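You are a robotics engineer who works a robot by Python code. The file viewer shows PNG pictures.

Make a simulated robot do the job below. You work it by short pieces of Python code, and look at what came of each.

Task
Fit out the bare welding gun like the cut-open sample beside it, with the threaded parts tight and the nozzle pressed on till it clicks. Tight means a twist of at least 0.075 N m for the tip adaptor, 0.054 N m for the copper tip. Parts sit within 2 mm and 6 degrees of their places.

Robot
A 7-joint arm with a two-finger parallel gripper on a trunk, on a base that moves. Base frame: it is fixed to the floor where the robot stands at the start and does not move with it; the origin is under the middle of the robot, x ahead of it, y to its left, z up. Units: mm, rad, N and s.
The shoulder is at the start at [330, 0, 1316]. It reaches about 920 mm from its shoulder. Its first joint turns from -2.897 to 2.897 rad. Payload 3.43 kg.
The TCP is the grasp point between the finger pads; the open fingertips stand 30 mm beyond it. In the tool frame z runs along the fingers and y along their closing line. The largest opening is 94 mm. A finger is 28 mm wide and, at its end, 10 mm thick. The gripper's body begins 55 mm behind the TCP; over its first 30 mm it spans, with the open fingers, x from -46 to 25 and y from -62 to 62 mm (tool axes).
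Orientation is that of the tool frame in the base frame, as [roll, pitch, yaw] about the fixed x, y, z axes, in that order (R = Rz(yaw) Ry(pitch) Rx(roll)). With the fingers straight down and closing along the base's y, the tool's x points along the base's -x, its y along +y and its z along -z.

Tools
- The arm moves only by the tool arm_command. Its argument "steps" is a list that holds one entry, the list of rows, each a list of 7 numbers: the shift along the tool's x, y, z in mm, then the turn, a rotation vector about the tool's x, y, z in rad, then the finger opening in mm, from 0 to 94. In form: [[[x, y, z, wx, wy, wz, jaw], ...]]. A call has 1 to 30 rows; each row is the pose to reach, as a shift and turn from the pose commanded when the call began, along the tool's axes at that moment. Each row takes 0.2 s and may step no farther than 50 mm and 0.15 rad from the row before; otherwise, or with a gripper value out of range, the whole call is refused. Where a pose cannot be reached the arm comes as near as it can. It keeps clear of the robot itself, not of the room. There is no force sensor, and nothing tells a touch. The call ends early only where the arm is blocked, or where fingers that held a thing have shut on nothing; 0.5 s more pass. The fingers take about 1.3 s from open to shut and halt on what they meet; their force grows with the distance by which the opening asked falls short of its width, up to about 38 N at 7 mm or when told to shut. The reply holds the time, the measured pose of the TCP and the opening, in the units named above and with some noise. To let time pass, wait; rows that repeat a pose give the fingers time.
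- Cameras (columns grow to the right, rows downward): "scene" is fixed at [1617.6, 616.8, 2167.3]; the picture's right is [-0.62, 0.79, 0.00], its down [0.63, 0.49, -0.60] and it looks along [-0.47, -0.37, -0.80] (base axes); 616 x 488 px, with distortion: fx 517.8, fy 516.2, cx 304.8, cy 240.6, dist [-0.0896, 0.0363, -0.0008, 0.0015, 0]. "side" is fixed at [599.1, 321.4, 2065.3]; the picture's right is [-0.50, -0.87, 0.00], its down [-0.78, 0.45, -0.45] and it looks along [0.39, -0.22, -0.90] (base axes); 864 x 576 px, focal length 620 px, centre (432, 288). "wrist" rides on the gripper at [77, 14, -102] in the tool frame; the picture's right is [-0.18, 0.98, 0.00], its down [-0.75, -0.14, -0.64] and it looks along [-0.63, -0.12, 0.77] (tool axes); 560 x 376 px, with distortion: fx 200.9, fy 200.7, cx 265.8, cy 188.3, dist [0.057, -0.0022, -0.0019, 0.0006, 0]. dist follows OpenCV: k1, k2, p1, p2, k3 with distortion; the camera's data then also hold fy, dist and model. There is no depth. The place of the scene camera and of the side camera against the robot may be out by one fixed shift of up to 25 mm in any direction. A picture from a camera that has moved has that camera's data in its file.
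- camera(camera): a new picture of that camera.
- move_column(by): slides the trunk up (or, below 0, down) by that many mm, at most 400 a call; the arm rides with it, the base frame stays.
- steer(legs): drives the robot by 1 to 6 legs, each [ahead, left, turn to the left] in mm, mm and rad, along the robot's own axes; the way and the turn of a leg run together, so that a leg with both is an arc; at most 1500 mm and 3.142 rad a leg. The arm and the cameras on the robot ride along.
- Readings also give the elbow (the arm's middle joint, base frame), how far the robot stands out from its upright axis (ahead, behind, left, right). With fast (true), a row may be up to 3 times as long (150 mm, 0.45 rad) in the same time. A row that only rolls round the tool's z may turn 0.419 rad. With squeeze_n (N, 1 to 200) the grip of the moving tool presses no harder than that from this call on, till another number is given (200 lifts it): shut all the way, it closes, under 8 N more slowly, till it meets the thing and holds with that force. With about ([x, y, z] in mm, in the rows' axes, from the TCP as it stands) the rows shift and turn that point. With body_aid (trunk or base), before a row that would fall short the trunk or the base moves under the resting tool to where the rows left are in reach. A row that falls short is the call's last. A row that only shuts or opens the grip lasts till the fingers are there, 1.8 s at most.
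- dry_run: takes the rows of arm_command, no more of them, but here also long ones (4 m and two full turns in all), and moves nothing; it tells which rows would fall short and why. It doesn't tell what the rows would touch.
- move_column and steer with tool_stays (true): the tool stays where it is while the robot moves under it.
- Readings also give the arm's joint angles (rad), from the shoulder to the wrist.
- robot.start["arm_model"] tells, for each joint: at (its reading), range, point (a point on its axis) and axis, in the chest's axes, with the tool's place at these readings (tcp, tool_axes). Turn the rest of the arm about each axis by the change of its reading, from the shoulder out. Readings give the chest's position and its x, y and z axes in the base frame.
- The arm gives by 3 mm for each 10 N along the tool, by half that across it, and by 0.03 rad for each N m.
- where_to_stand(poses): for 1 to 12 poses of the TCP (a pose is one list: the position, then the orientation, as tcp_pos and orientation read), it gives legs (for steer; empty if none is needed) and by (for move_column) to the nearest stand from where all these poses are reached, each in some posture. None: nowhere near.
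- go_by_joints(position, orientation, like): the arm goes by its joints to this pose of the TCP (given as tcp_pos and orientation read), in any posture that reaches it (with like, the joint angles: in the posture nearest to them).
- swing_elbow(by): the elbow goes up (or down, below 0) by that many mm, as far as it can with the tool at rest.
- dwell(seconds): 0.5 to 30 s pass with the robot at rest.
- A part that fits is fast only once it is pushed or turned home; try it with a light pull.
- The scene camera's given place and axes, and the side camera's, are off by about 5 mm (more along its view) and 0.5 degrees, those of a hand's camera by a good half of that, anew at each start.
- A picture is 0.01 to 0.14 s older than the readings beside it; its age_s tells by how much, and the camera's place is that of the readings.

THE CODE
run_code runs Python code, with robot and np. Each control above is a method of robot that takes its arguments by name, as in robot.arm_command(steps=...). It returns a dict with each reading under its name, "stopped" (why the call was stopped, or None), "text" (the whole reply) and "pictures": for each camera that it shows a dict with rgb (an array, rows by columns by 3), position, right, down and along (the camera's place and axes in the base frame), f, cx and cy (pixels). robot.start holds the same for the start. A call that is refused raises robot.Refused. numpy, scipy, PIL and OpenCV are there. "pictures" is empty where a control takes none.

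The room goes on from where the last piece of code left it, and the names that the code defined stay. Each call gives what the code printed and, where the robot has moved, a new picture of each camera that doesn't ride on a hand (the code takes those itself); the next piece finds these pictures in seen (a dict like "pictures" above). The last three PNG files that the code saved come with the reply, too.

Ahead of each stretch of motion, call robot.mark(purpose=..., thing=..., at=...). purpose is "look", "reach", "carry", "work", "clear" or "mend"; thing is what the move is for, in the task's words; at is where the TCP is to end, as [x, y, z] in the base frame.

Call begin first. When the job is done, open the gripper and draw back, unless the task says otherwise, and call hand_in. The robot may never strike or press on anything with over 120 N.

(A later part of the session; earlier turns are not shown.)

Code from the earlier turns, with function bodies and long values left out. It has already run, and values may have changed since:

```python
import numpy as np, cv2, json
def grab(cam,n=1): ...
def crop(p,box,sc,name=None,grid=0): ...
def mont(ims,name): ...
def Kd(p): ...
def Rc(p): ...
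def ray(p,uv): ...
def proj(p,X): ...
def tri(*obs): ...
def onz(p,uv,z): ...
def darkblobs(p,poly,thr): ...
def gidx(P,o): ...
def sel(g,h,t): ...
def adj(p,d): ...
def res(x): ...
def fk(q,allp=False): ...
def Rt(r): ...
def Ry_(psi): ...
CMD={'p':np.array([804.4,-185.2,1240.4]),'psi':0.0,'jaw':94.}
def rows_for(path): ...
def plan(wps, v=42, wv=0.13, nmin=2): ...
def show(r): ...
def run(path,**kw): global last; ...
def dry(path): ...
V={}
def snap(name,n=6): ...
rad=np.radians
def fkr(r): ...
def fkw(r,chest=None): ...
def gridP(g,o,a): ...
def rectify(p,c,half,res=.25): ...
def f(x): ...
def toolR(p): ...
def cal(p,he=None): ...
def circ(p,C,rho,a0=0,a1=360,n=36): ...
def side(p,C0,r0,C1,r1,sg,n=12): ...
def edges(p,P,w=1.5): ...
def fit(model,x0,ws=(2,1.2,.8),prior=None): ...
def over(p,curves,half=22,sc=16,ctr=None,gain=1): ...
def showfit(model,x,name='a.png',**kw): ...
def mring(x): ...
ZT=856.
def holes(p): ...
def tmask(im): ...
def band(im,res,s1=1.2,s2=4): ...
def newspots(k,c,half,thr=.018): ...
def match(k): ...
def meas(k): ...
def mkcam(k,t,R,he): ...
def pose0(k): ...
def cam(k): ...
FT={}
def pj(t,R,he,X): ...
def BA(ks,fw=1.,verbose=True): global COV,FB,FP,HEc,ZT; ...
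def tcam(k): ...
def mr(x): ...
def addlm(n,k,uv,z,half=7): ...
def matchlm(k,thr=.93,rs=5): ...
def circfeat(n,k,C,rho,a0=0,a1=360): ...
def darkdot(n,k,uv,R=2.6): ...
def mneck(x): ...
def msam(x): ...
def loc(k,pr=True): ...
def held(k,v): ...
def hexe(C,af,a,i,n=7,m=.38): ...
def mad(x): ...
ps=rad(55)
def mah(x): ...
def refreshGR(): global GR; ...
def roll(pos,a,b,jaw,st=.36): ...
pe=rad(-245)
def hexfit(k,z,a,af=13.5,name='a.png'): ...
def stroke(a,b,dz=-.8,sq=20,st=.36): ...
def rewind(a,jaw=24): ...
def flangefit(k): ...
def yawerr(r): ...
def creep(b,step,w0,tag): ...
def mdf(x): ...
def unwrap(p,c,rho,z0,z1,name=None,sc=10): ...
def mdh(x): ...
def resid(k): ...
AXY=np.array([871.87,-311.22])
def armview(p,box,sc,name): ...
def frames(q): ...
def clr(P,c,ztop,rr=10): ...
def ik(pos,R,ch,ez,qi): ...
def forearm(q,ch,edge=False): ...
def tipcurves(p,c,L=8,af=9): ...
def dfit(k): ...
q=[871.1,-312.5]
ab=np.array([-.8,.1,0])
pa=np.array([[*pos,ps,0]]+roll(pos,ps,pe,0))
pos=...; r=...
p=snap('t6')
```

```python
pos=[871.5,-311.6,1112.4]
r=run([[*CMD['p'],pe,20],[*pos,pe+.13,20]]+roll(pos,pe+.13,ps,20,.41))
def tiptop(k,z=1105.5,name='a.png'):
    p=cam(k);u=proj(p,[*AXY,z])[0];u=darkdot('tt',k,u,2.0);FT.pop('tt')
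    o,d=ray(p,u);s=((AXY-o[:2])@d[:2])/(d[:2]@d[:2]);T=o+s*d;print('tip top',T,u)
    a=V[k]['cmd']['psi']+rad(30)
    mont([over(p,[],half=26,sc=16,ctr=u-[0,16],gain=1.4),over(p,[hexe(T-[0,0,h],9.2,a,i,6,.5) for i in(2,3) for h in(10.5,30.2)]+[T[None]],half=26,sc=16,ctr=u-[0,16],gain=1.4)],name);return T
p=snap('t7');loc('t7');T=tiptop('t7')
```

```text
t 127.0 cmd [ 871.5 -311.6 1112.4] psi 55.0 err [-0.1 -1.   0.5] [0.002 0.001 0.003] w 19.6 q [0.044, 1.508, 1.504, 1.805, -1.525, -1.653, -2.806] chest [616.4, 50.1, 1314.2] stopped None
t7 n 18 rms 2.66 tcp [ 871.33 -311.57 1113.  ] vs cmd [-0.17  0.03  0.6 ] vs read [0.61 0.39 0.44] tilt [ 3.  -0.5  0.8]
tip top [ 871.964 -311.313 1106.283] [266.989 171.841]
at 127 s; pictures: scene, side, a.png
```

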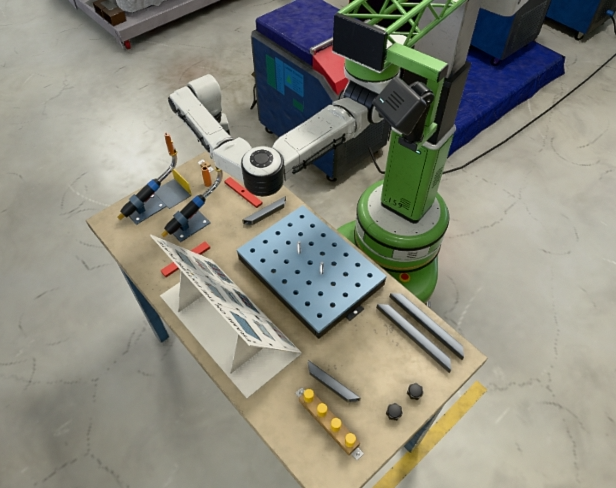

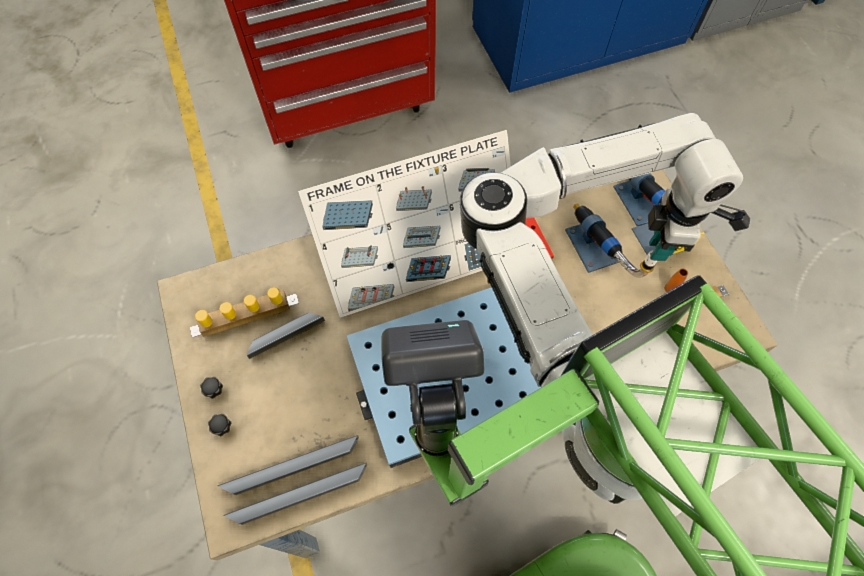

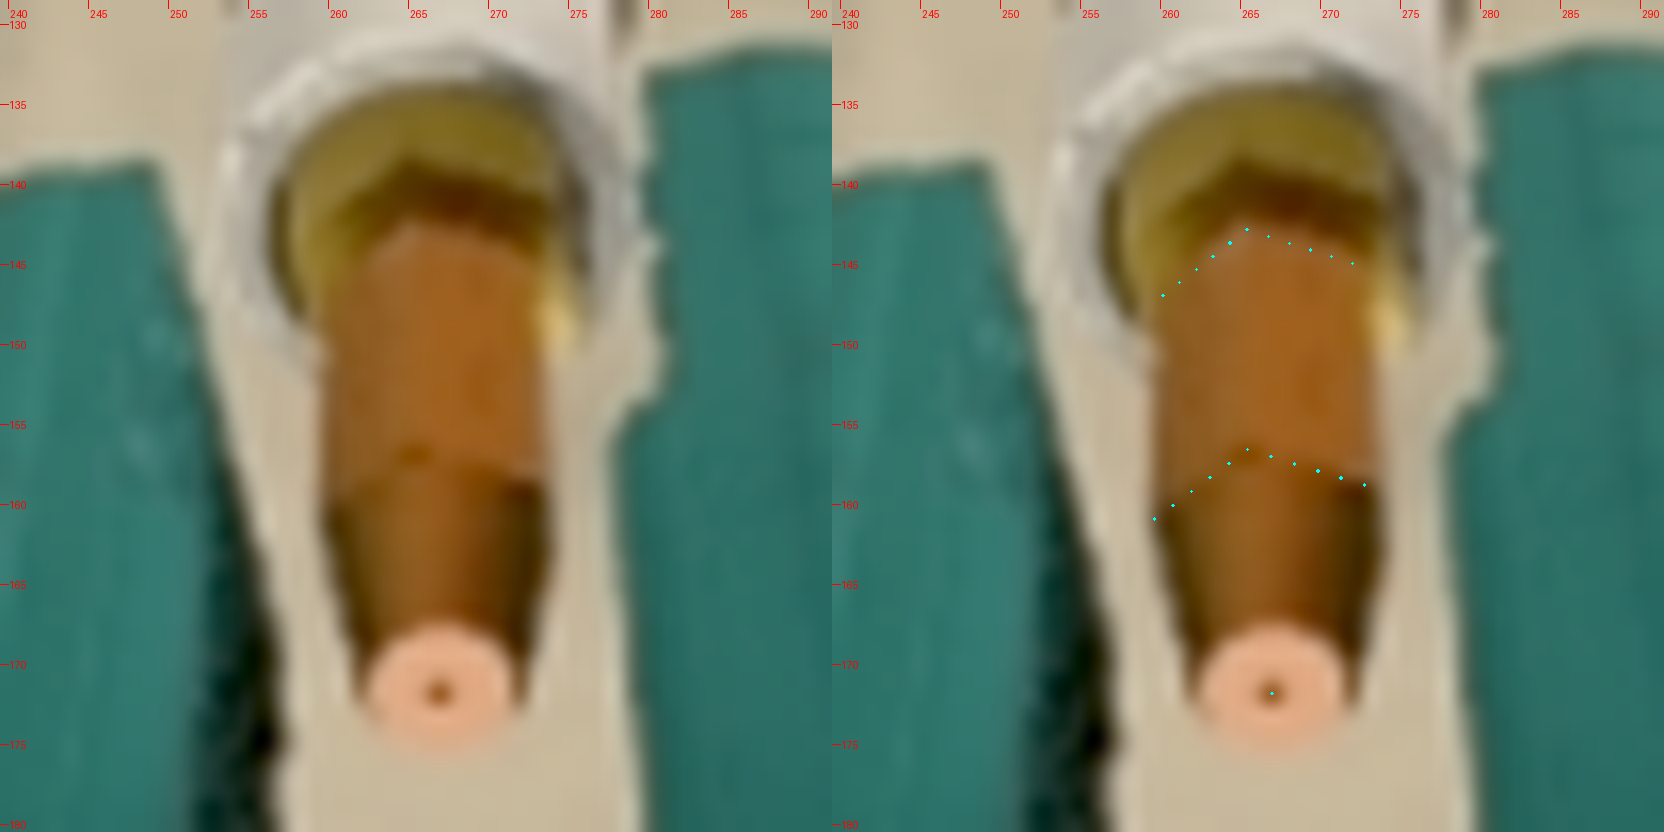

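```python
r=stroke(ps,pe,-.8);print('lag',yawerr(r));snap('t8');loc('t8')
r=rewind(ps,20);p=snap('t9');loc('t9');T=tiptop('t9',1105.5,'b.png')
if T[2]>1104.9:
    r=stroke(ps,pe,-.8);print('lag',yawerr(r));snap('t10');loc('t10')
    r=rewind(ps,20);p=snap('t11');loc('t11');T=tiptop('t11',1104.7)
```

```text
t 131.9 cmd [ 871.5 -311.6 1111.6] psi -245.0 err [-0.3 -0.9  0.7] [ 0.002 -0.003 -0.004] w 8.8 q [0.042, 1.532, 1.543, 1.805, -1.538, -1.609, 2.433] chest [619.2, 49.8, 1320.3] stopped None
lag -4.332564199963283
t8 n 17 rms 0.9 tcp [ 871.53 -311.53 1111.77] vs cmd [0.03 0.07 0.17] vs read [-0.02  0.76 -0.15] tilt [ 2.4 -2.8 -2.6]
t 136.0 cmd [ 871.5 -311.6 1111.6] psi 55.0 err [-1.1  0.1  1.3] [-0.002  0.003  0.001] w 20.1 q [0.042, 1.491, 1.499, 1.806, -1.513, -1.658, -2.806] chest [617.5, 50.6, 1317.1] stopped None
t9 n 20 rms 2.98 tcp [ 871.   -311.32 1112.36] vs cmd [-0.5   0.28  0.76] vs read [ 0.94  0.04 -0.35] tilt [-0.8  3.1  1.7]
tip top [ 871.727 -311.078 1106.454] [266.885 172.68 ]
t 140.9 cmd [ 871.5 -311.6 1110.8] psi -245.0 err [ 1.4 -0.7  0.4] [-0.003 -0.006 -0.009] w 8.8 q [0.042, 1.539, 1.55, 1.806, -1.539, -1.599, 2.436] chest [617.4, 49.8, 1319.4] stopped None
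lag -8.439338382967925
t10 n 15 rms 1.1 tcp [ 871.77 -311.56 1111.18] vs cmd [0.27 0.04 0.38] vs read [-0.55  0.87 -0.18] tilt [-0.5 -4.9 -7. ]
t 144.8 cmd [ 871.5 -311.6 1110.8] psi 55.0 err [ 1.1 -0.2  0.5] [-0.002 -0.002  0.004] w 19.8 q [0.042, 1.503, 1.506, 1.806, -1.518, -1.649, -2.808] chest [618.4, 50.6, 1315.4] stopped None
t11 n 18 rms 2.51 tcp [ 871.44 -311.21 1111.15] vs cmd [-0.06  0.39  0.35] vs read [-0.79  0.05 -0.51] tilt [-1.5 -0.5  3.2]
tip top [ 871.654 -311.007 1105.098] [267.419 172.039]
at 145 s; pictures: scene, side, b.png, a.png
```

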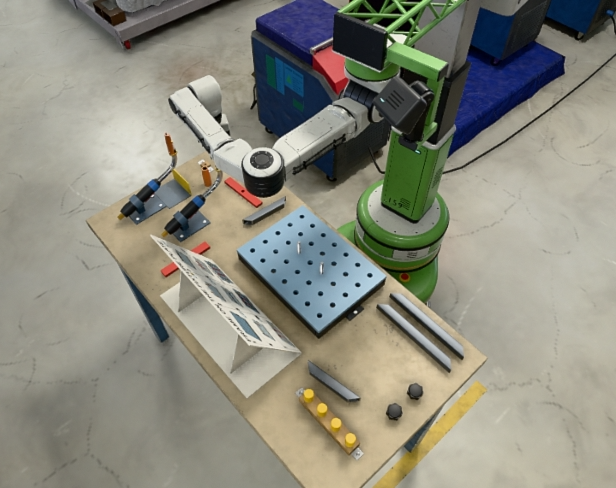

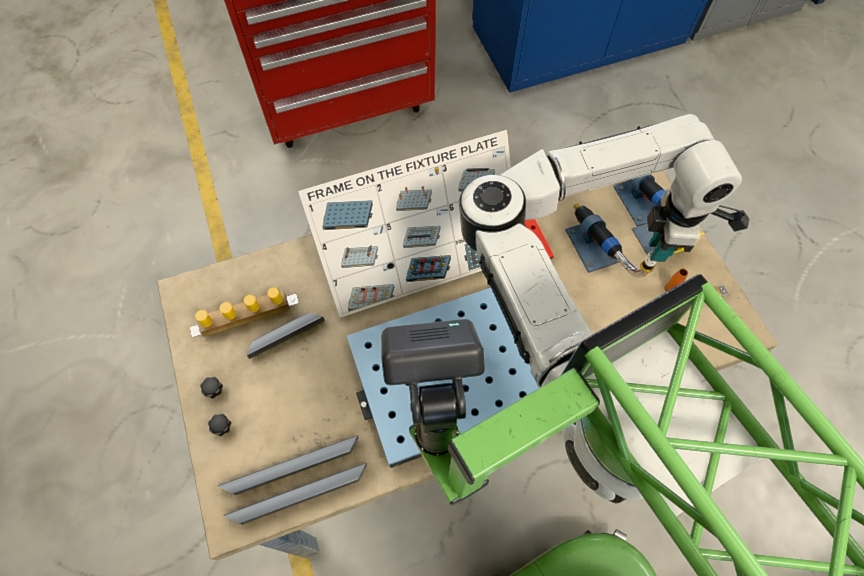

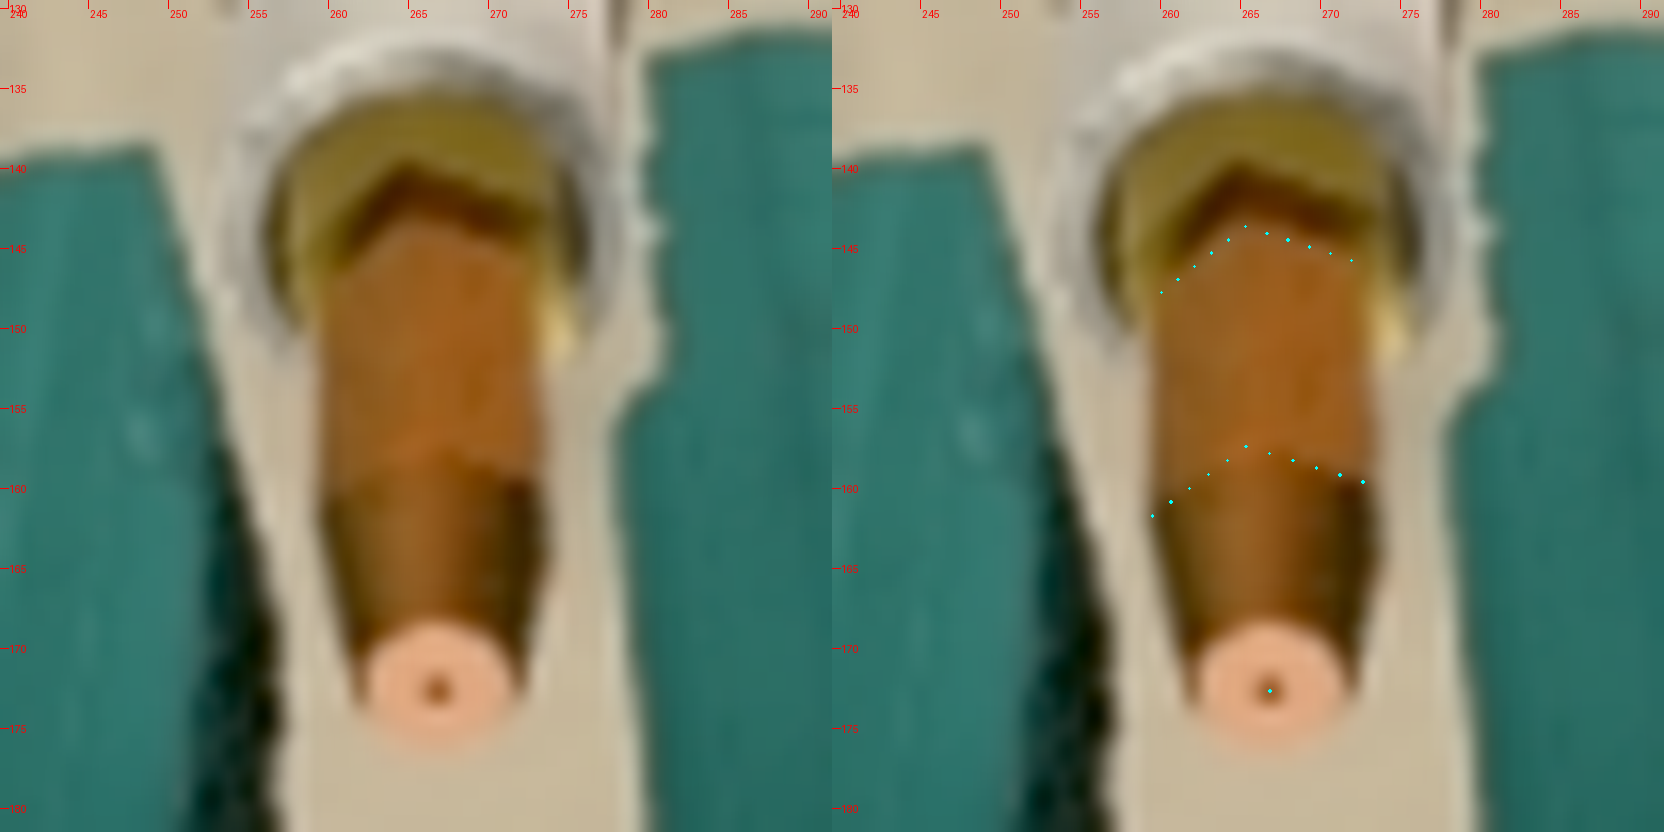

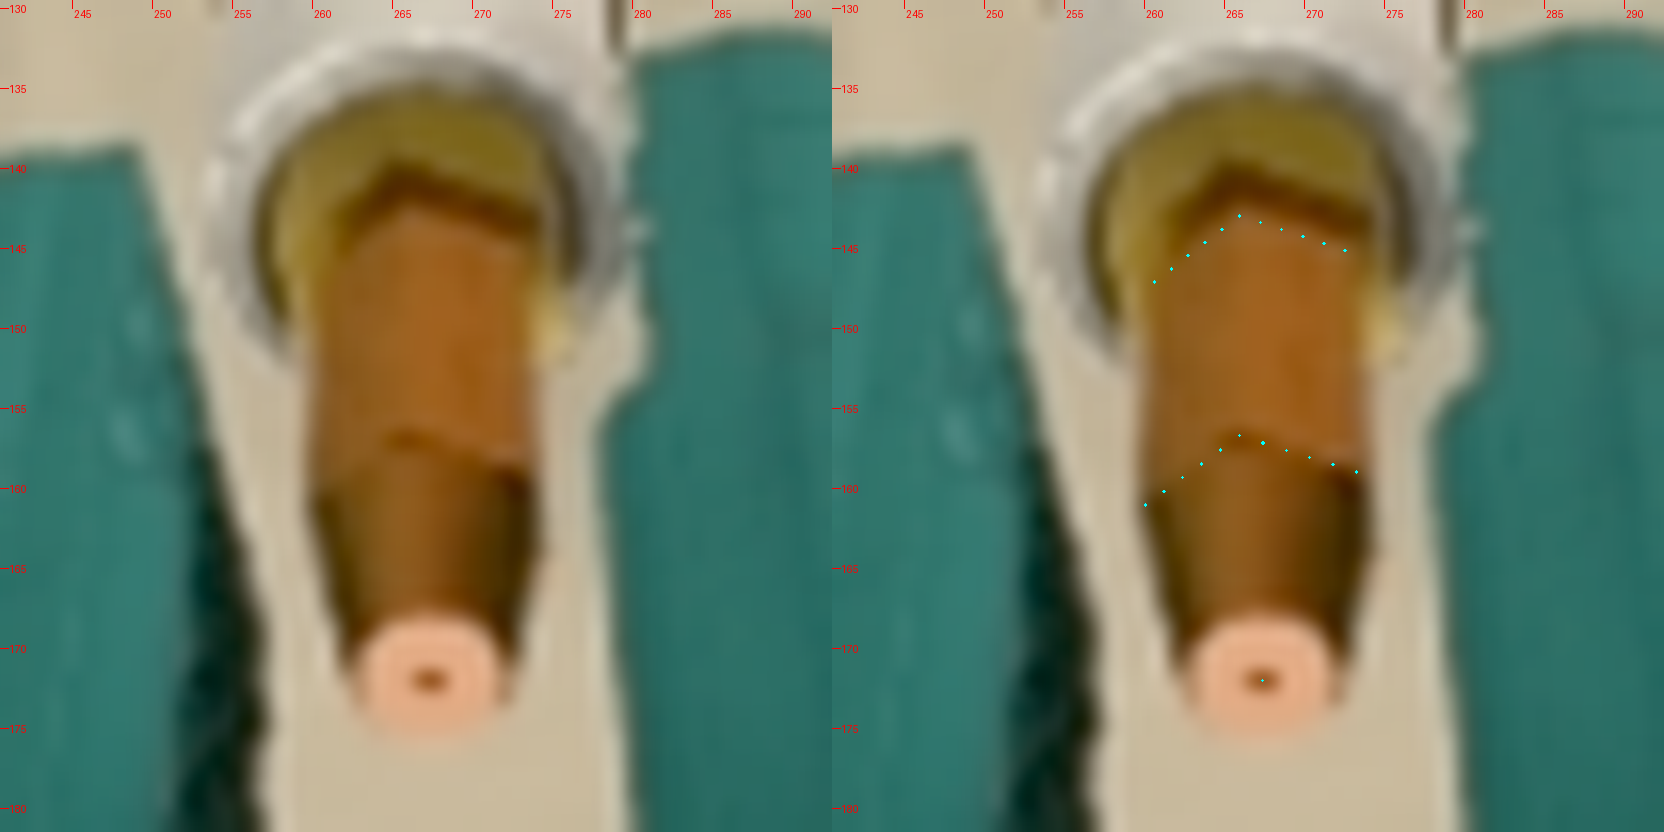

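```python
import io,contextlib
def relh(k,z=1105):
    p=cam(k)
    with contextlib.redirect_stdout(io.StringIO()):
        c=fit(lambda x:[(p,circ(p,np.r_[x[:2],1067.2],7.75,-80,80)),(p,circ(p,np.r_[x[:2],1043.2],10.5,-70,70))],[871.7,-311.7])
    u=darkdot('tt',k,proj(p,[*AXY,z])[0],2.0);FT.pop('tt');o,d=ray(p,u);a=c+[0,.5];s=((a-o[:2])@d[:2])/(d[:2]@d[:2]);print(k,c.round(2),(o+s*d).round(2));return (o+s*d)[2]
for k in('t7','t9','t11'): relh(k,1105.7)
```

```text
t7 [ 871.74 -311.97] [ 871.77 -311.51 1106.66]
t9 [ 872.   -311.51] [ 871.9  -310.91 1106.11]
t11 [ 871.89 -311.67] [ 871.69 -310.97 1105.03]
at 145 s; pictures: none, as the robot has not moved
```

```python
r=stroke(ps,pe,-.8);print('lag',yawerr(r));snap('t12');loc('t12')
r=rewind(ps,20);p=snap('t13');loc('t13');T=tiptop('t13',1104.2);relh('t13',1104.2)
mont([crop(V[k],(245,120,290,185),12,grid=5) for k in('t8','t10','t12')],'b.png')
```

```text
t 149.7 cmd [ 871.5 -311.6 1110. ] psi -245.0 err [-0.3 -1.   0.8] [-0.001  0.002 -0.004] w 8.8 q [0.04, 1.536, 1.552, 1.801, -1.541, -1.597, 2.438] chest [617.9, 49.3, 1319.4] stopped None
lag -3.669107596349634
t12 n 16 rms 1.09 tcp [ 872.2  -312.3  1109.67] vs cmd [ 0.7  -0.7  -0.33] vs read [ 0.3   0.72 -0.08] tilt [ 1.3  1.3 -3.6]
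t 153.6 cmd [ 871.5 -311.6 1110. ] psi 55.0 err [-0.8  0.1  0.2] [-0.001  0.002  0.002] w 19.9 q [0.04, 1.496, 1.508, 1.805, -1.515, -1.649, -2.803] chest [618.3, 49.3, 1316.8] stopped None
t13 n 17 rms 2.09 tcp [ 871.5  -311.42 1110.59] vs cmd [0.   0.18 0.59] vs read [ 0.33  0.09 -0.07] tilt [0.3 1.4 1.1]
tip top [ 871.649 -311.003 1103.94 ] [267.695 171.639]
t13 [ 871.81 -311.65] [ 871.66 -311.   1103.92]
at 154 s; pictures: scene, side, a.png, b.png
```

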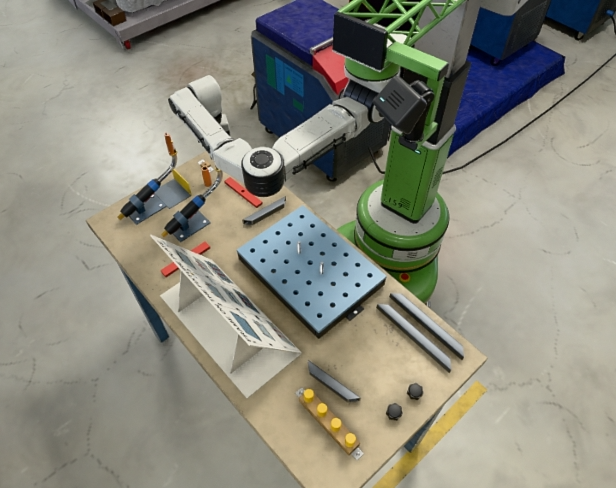

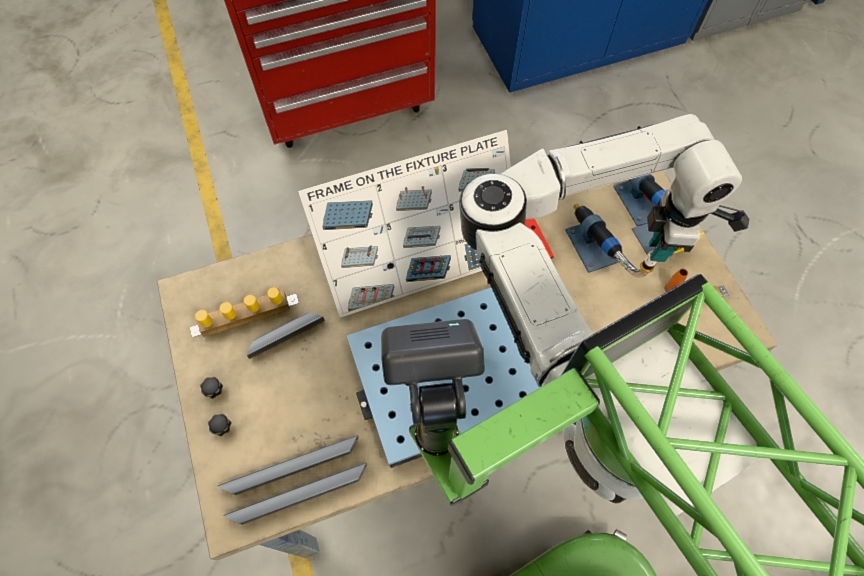

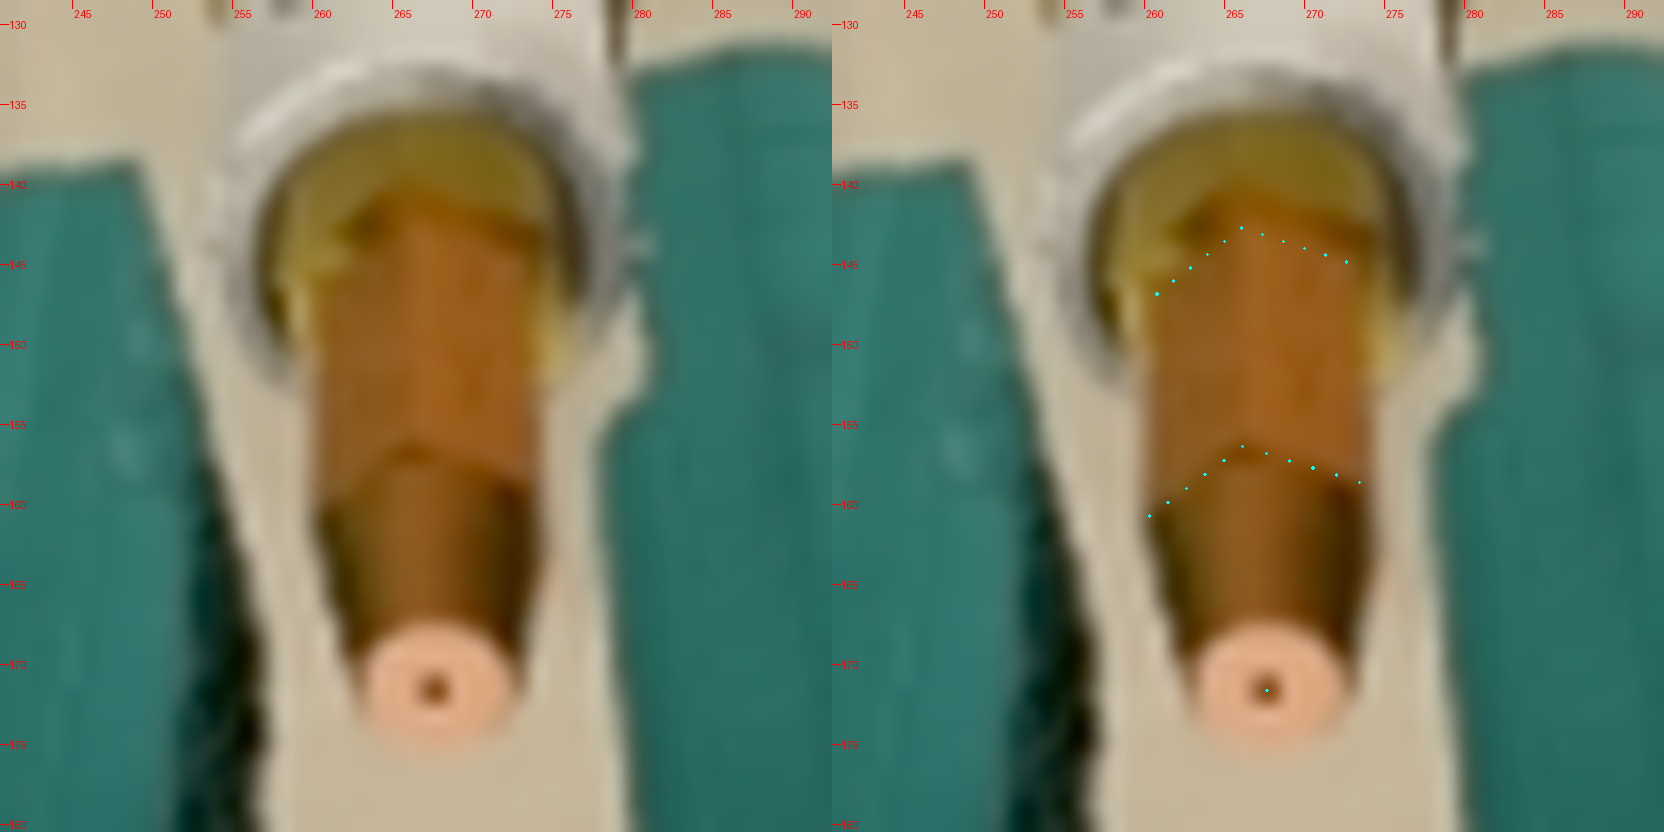

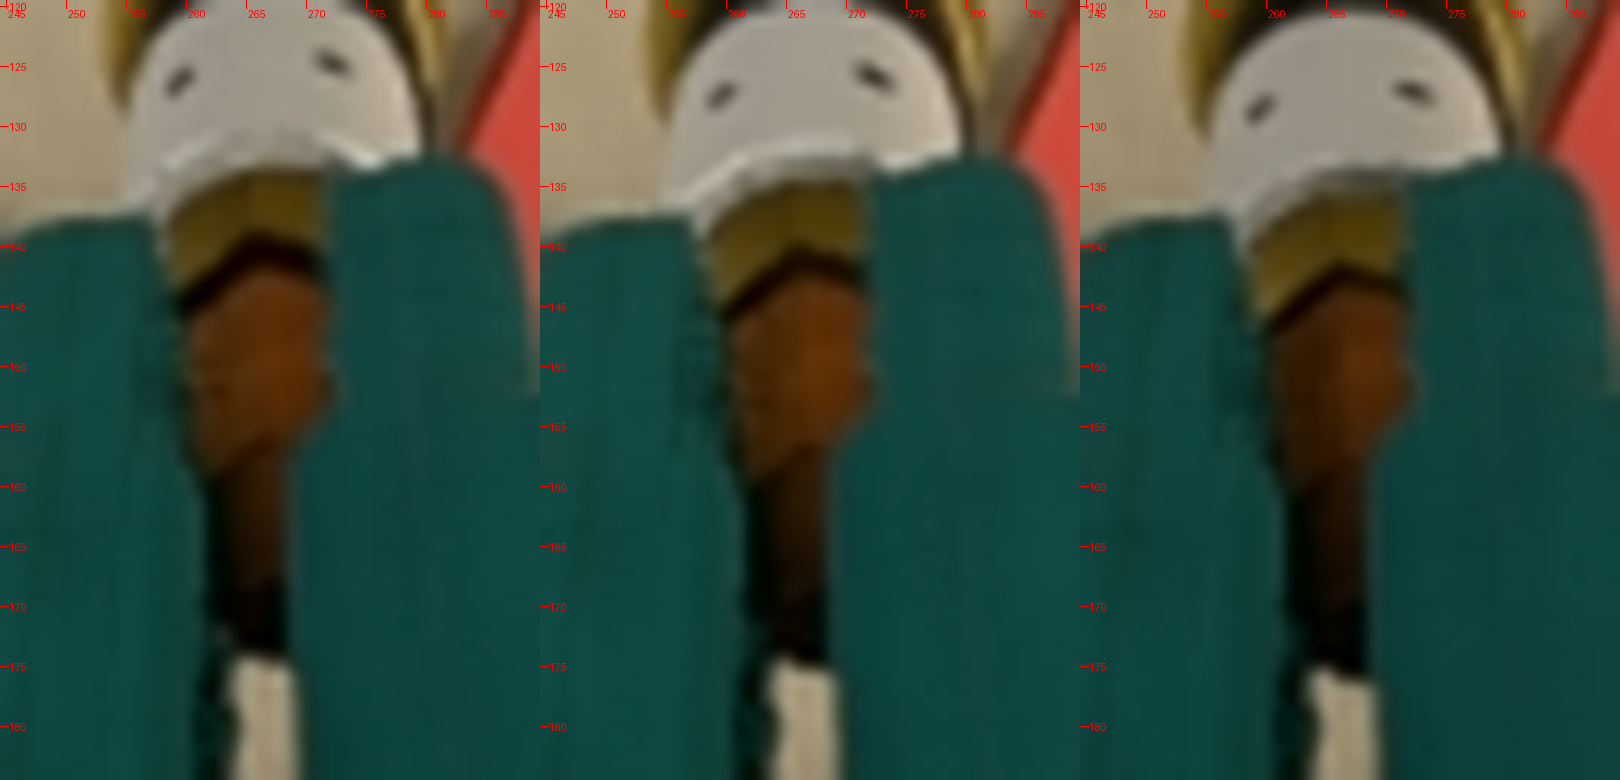

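```python
r=stroke(ps,rad(-95),-.5);print('lag',yawerr(r));snap('t14');loc('t14')
mont([over(V[k],[],half=28,sc=14,ctr=(267,152),gain=1.6) for k in('t12','t14')],'b.png')
```

```text
t 156.8 cmd [ 871.5 -311.6 1109.5] psi -95.0 err [0.  0.9 1. ] [ 0.006 -0.001 -0.007] w 8.7 q [0.042, 1.539, 1.538, 1.803, -1.548, -1.616, -0.182] chest [617.5, 51.4, 1312.8] stopped None
lag -5.231459292696209
t14 n 10 rms 1.89 tcp [ 871.53 -311.38 1109.79] vs cmd [0.03 0.22 0.29] vs read [-0.28 -0.79 -0.15] tilt [ 4.7 -1.8 -5.1]
at 157 s; pictures: scene, side, b.png
```

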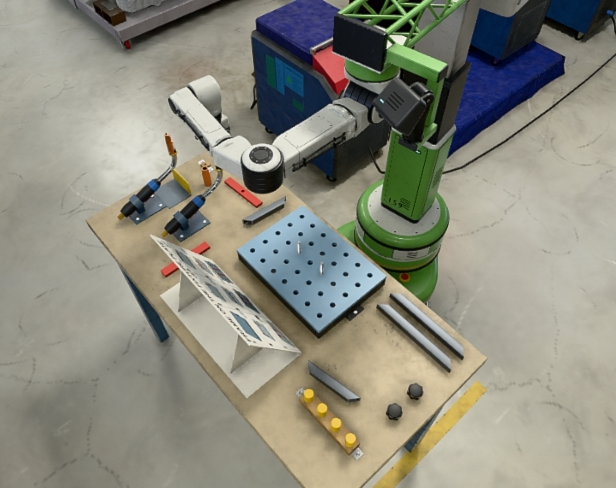

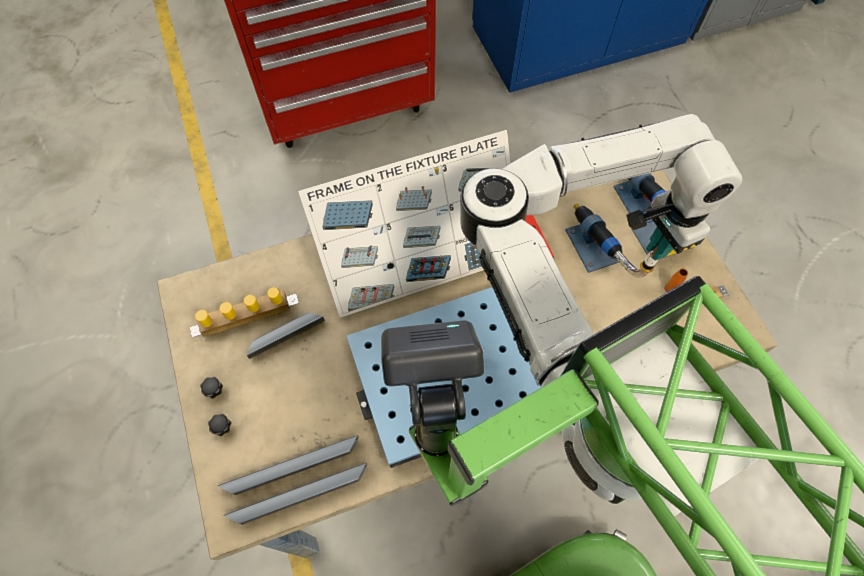

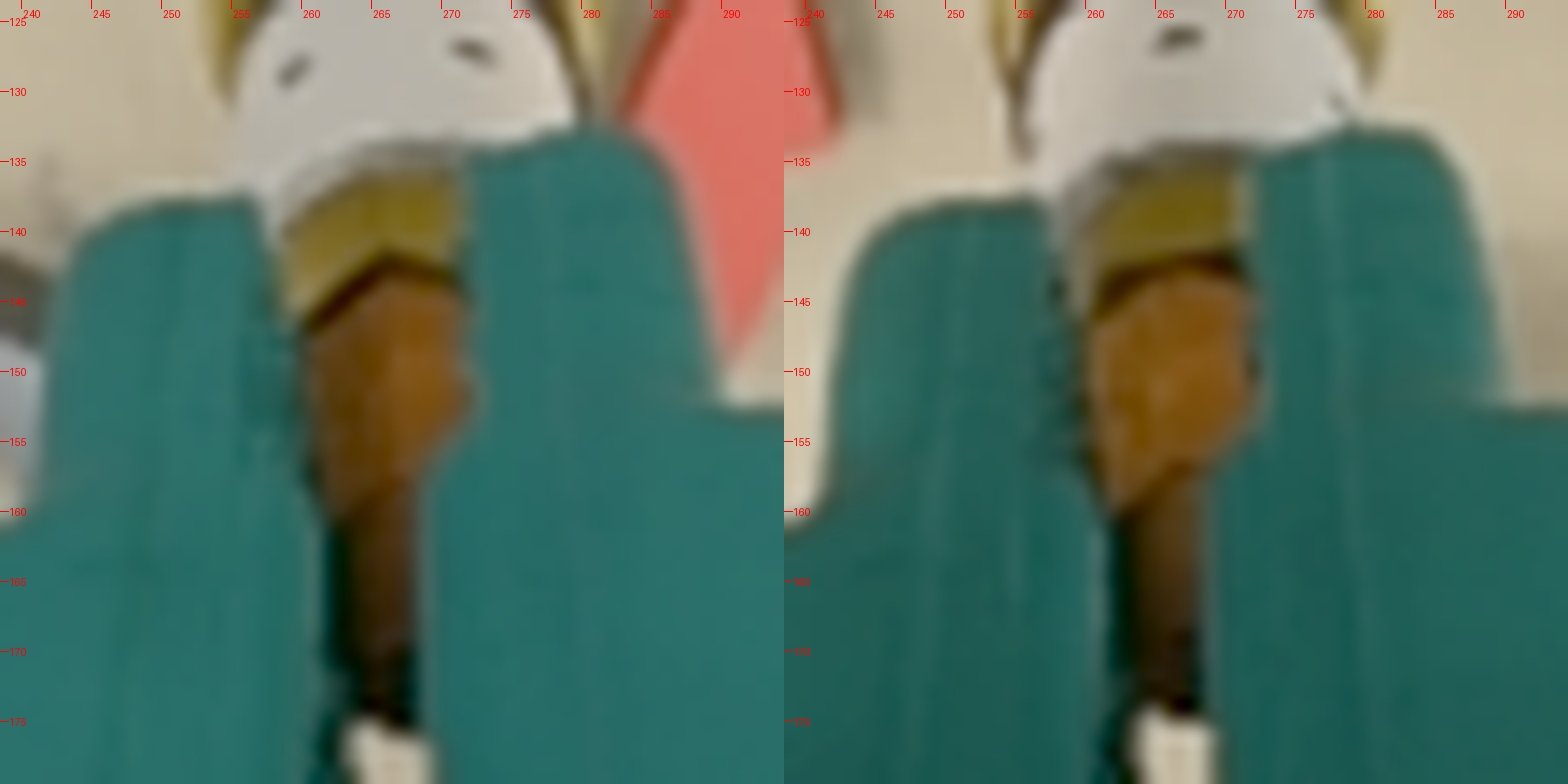

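```python
r=run(roll(list(CMD['p']),CMD['psi'],rad(-210),0,.3));print('lag',yawerr(r));snap('t15');loc('t15')
mont([over(V[k],[],half=28,sc=14,ctr=(267,152),gain=1.6) for k in('t14','t15')],'b.png')
```

```text
t 158.9 cmd [ 871.5 -311.6 1109.5] psi -210.0 err [ 0.3 -0.1 -0.4] [-0.001 -0.003 -0.001] w 10.0 q [0.04, 1.538, 1.548, 1.808, -1.541, -1.6, 1.817] chest [617.1, 50.3, 1318.8] stopped None
lag -0.38884094413553716
t15 n 42 rms 1.58 tcp [ 871.18 -310.89 1109.77] vs cmd [-0.32  0.71  0.27] vs read [-0.27  0.39 -0.32] tilt [ 0.8 -2.1  0.1]
at 159 s; pictures: scene, side, b.png
```

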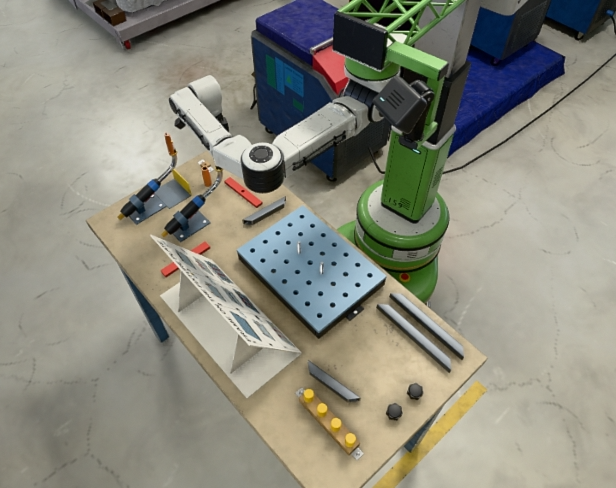

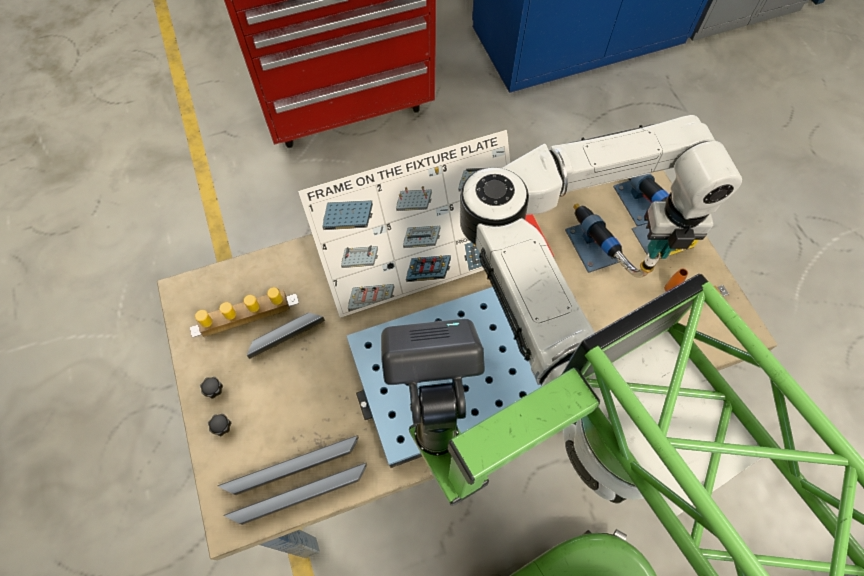

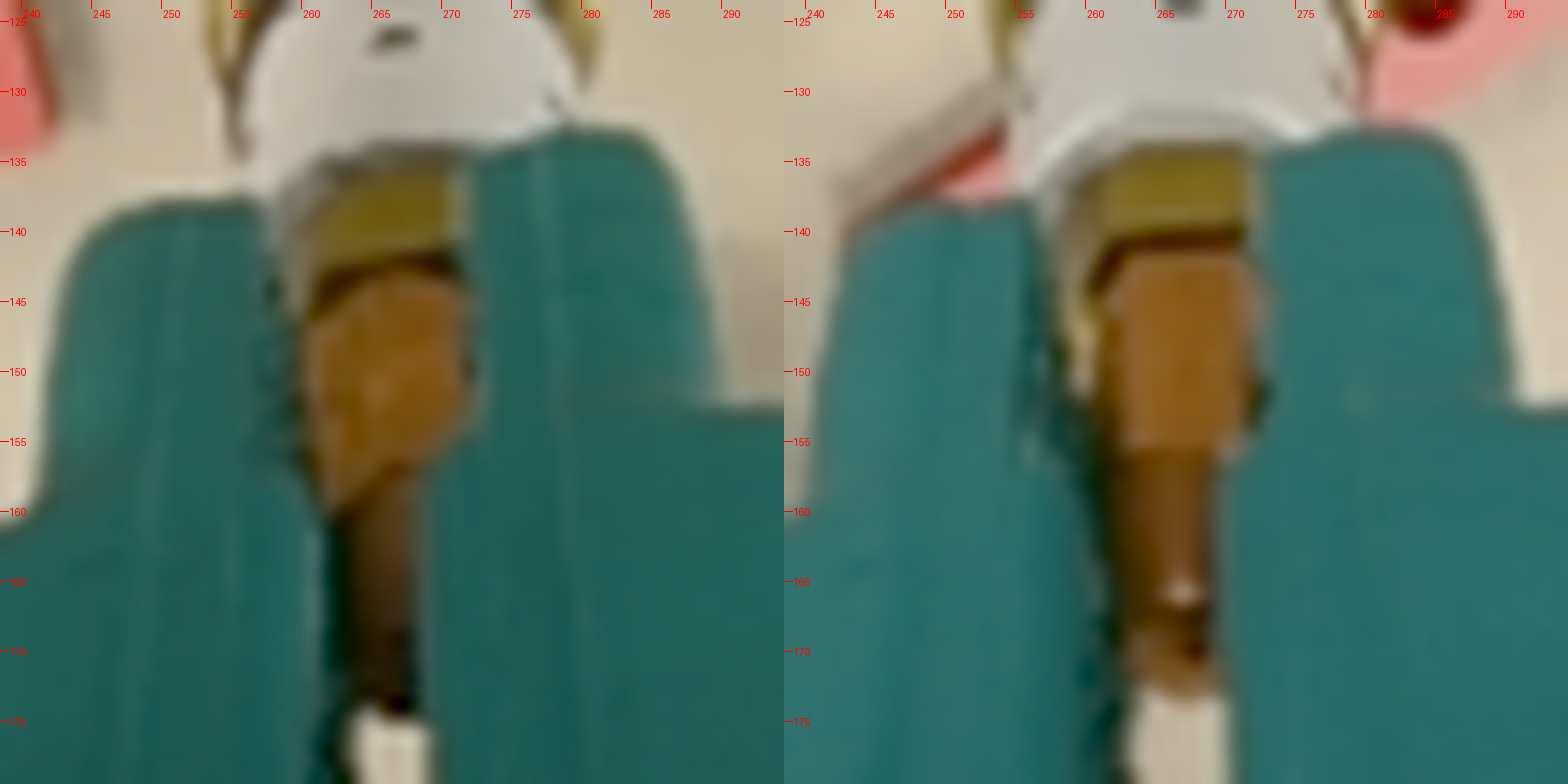

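```python
p0=CMD['p'].copy();pq=CMD['psi']
r=run([[p0[0],p0[1],p0[2]+3,pq,0]]);snap('t16');loc('t16')
robot.mark(purpose='clear',thing='copper tip',at=[871.5,-311.6,1150])
r=run([[*CMD['p'],pq,40]]);snap('t17');loc('t17');T=tiptop('t17',1103.5,'c.png')
ks=['g1','g2','g5','g21','t14']
N=np.array([846.5,-422.4,935.4])
mont([over(cam(k),[circ(cam(k),N,9),circ(cam(k),np.r_[N[:2],ZT],13,-90,90,15),circ(cam(k),np.r_[N[:2],ZT+45],13,-90,90,15)],half=32,sc=6) for k in ks],'a.png')
```

```text
t 159.3 cmd [ 871.5 -311.6 1112.5] psi -210.0 err [ 0.3 -0.1 -3.4] [ 0.    -0.001 -0.   ] w 10.0 q [0.038, 1.538, 1.548, 1.81, -1.541, -1.602, 1.817] chest [617.3, 50.1, 1318.6] stopped None
t16 n 41 rms 1.56 tcp [ 871.31 -310.95 1109.75] vs cmd [-0.19  0.65 -2.75] vs read [-0.32  0.01 -0.28] tilt [ 1.2 -1.4  0.4]
t 160.3 cmd [ 871.5 -311.6 1112.5] psi -210.0 err [ 0.3 -1.3 -0.3] [ 0.    -0.001 -0.   ] w 39.8 q [0.042, 1.541, 1.543, 1.806, -1.545, -1.606, 1.817] chest [617.2, 50.2, 1318.8] stopped None
t17 n 40 rms 1.87 tcp [ 871.04 -312.   1112.7 ] vs cmd [-0.46 -0.4   0.2 ] vs read [ 0.03  0.54 -0.51] tilt [ 0.9 -1.5  0.8]
tip top [ 871.463 -311.702 1102.816] [266.654 168.186]
at 160 s; pictures: scene, side, c.png, a.png
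```

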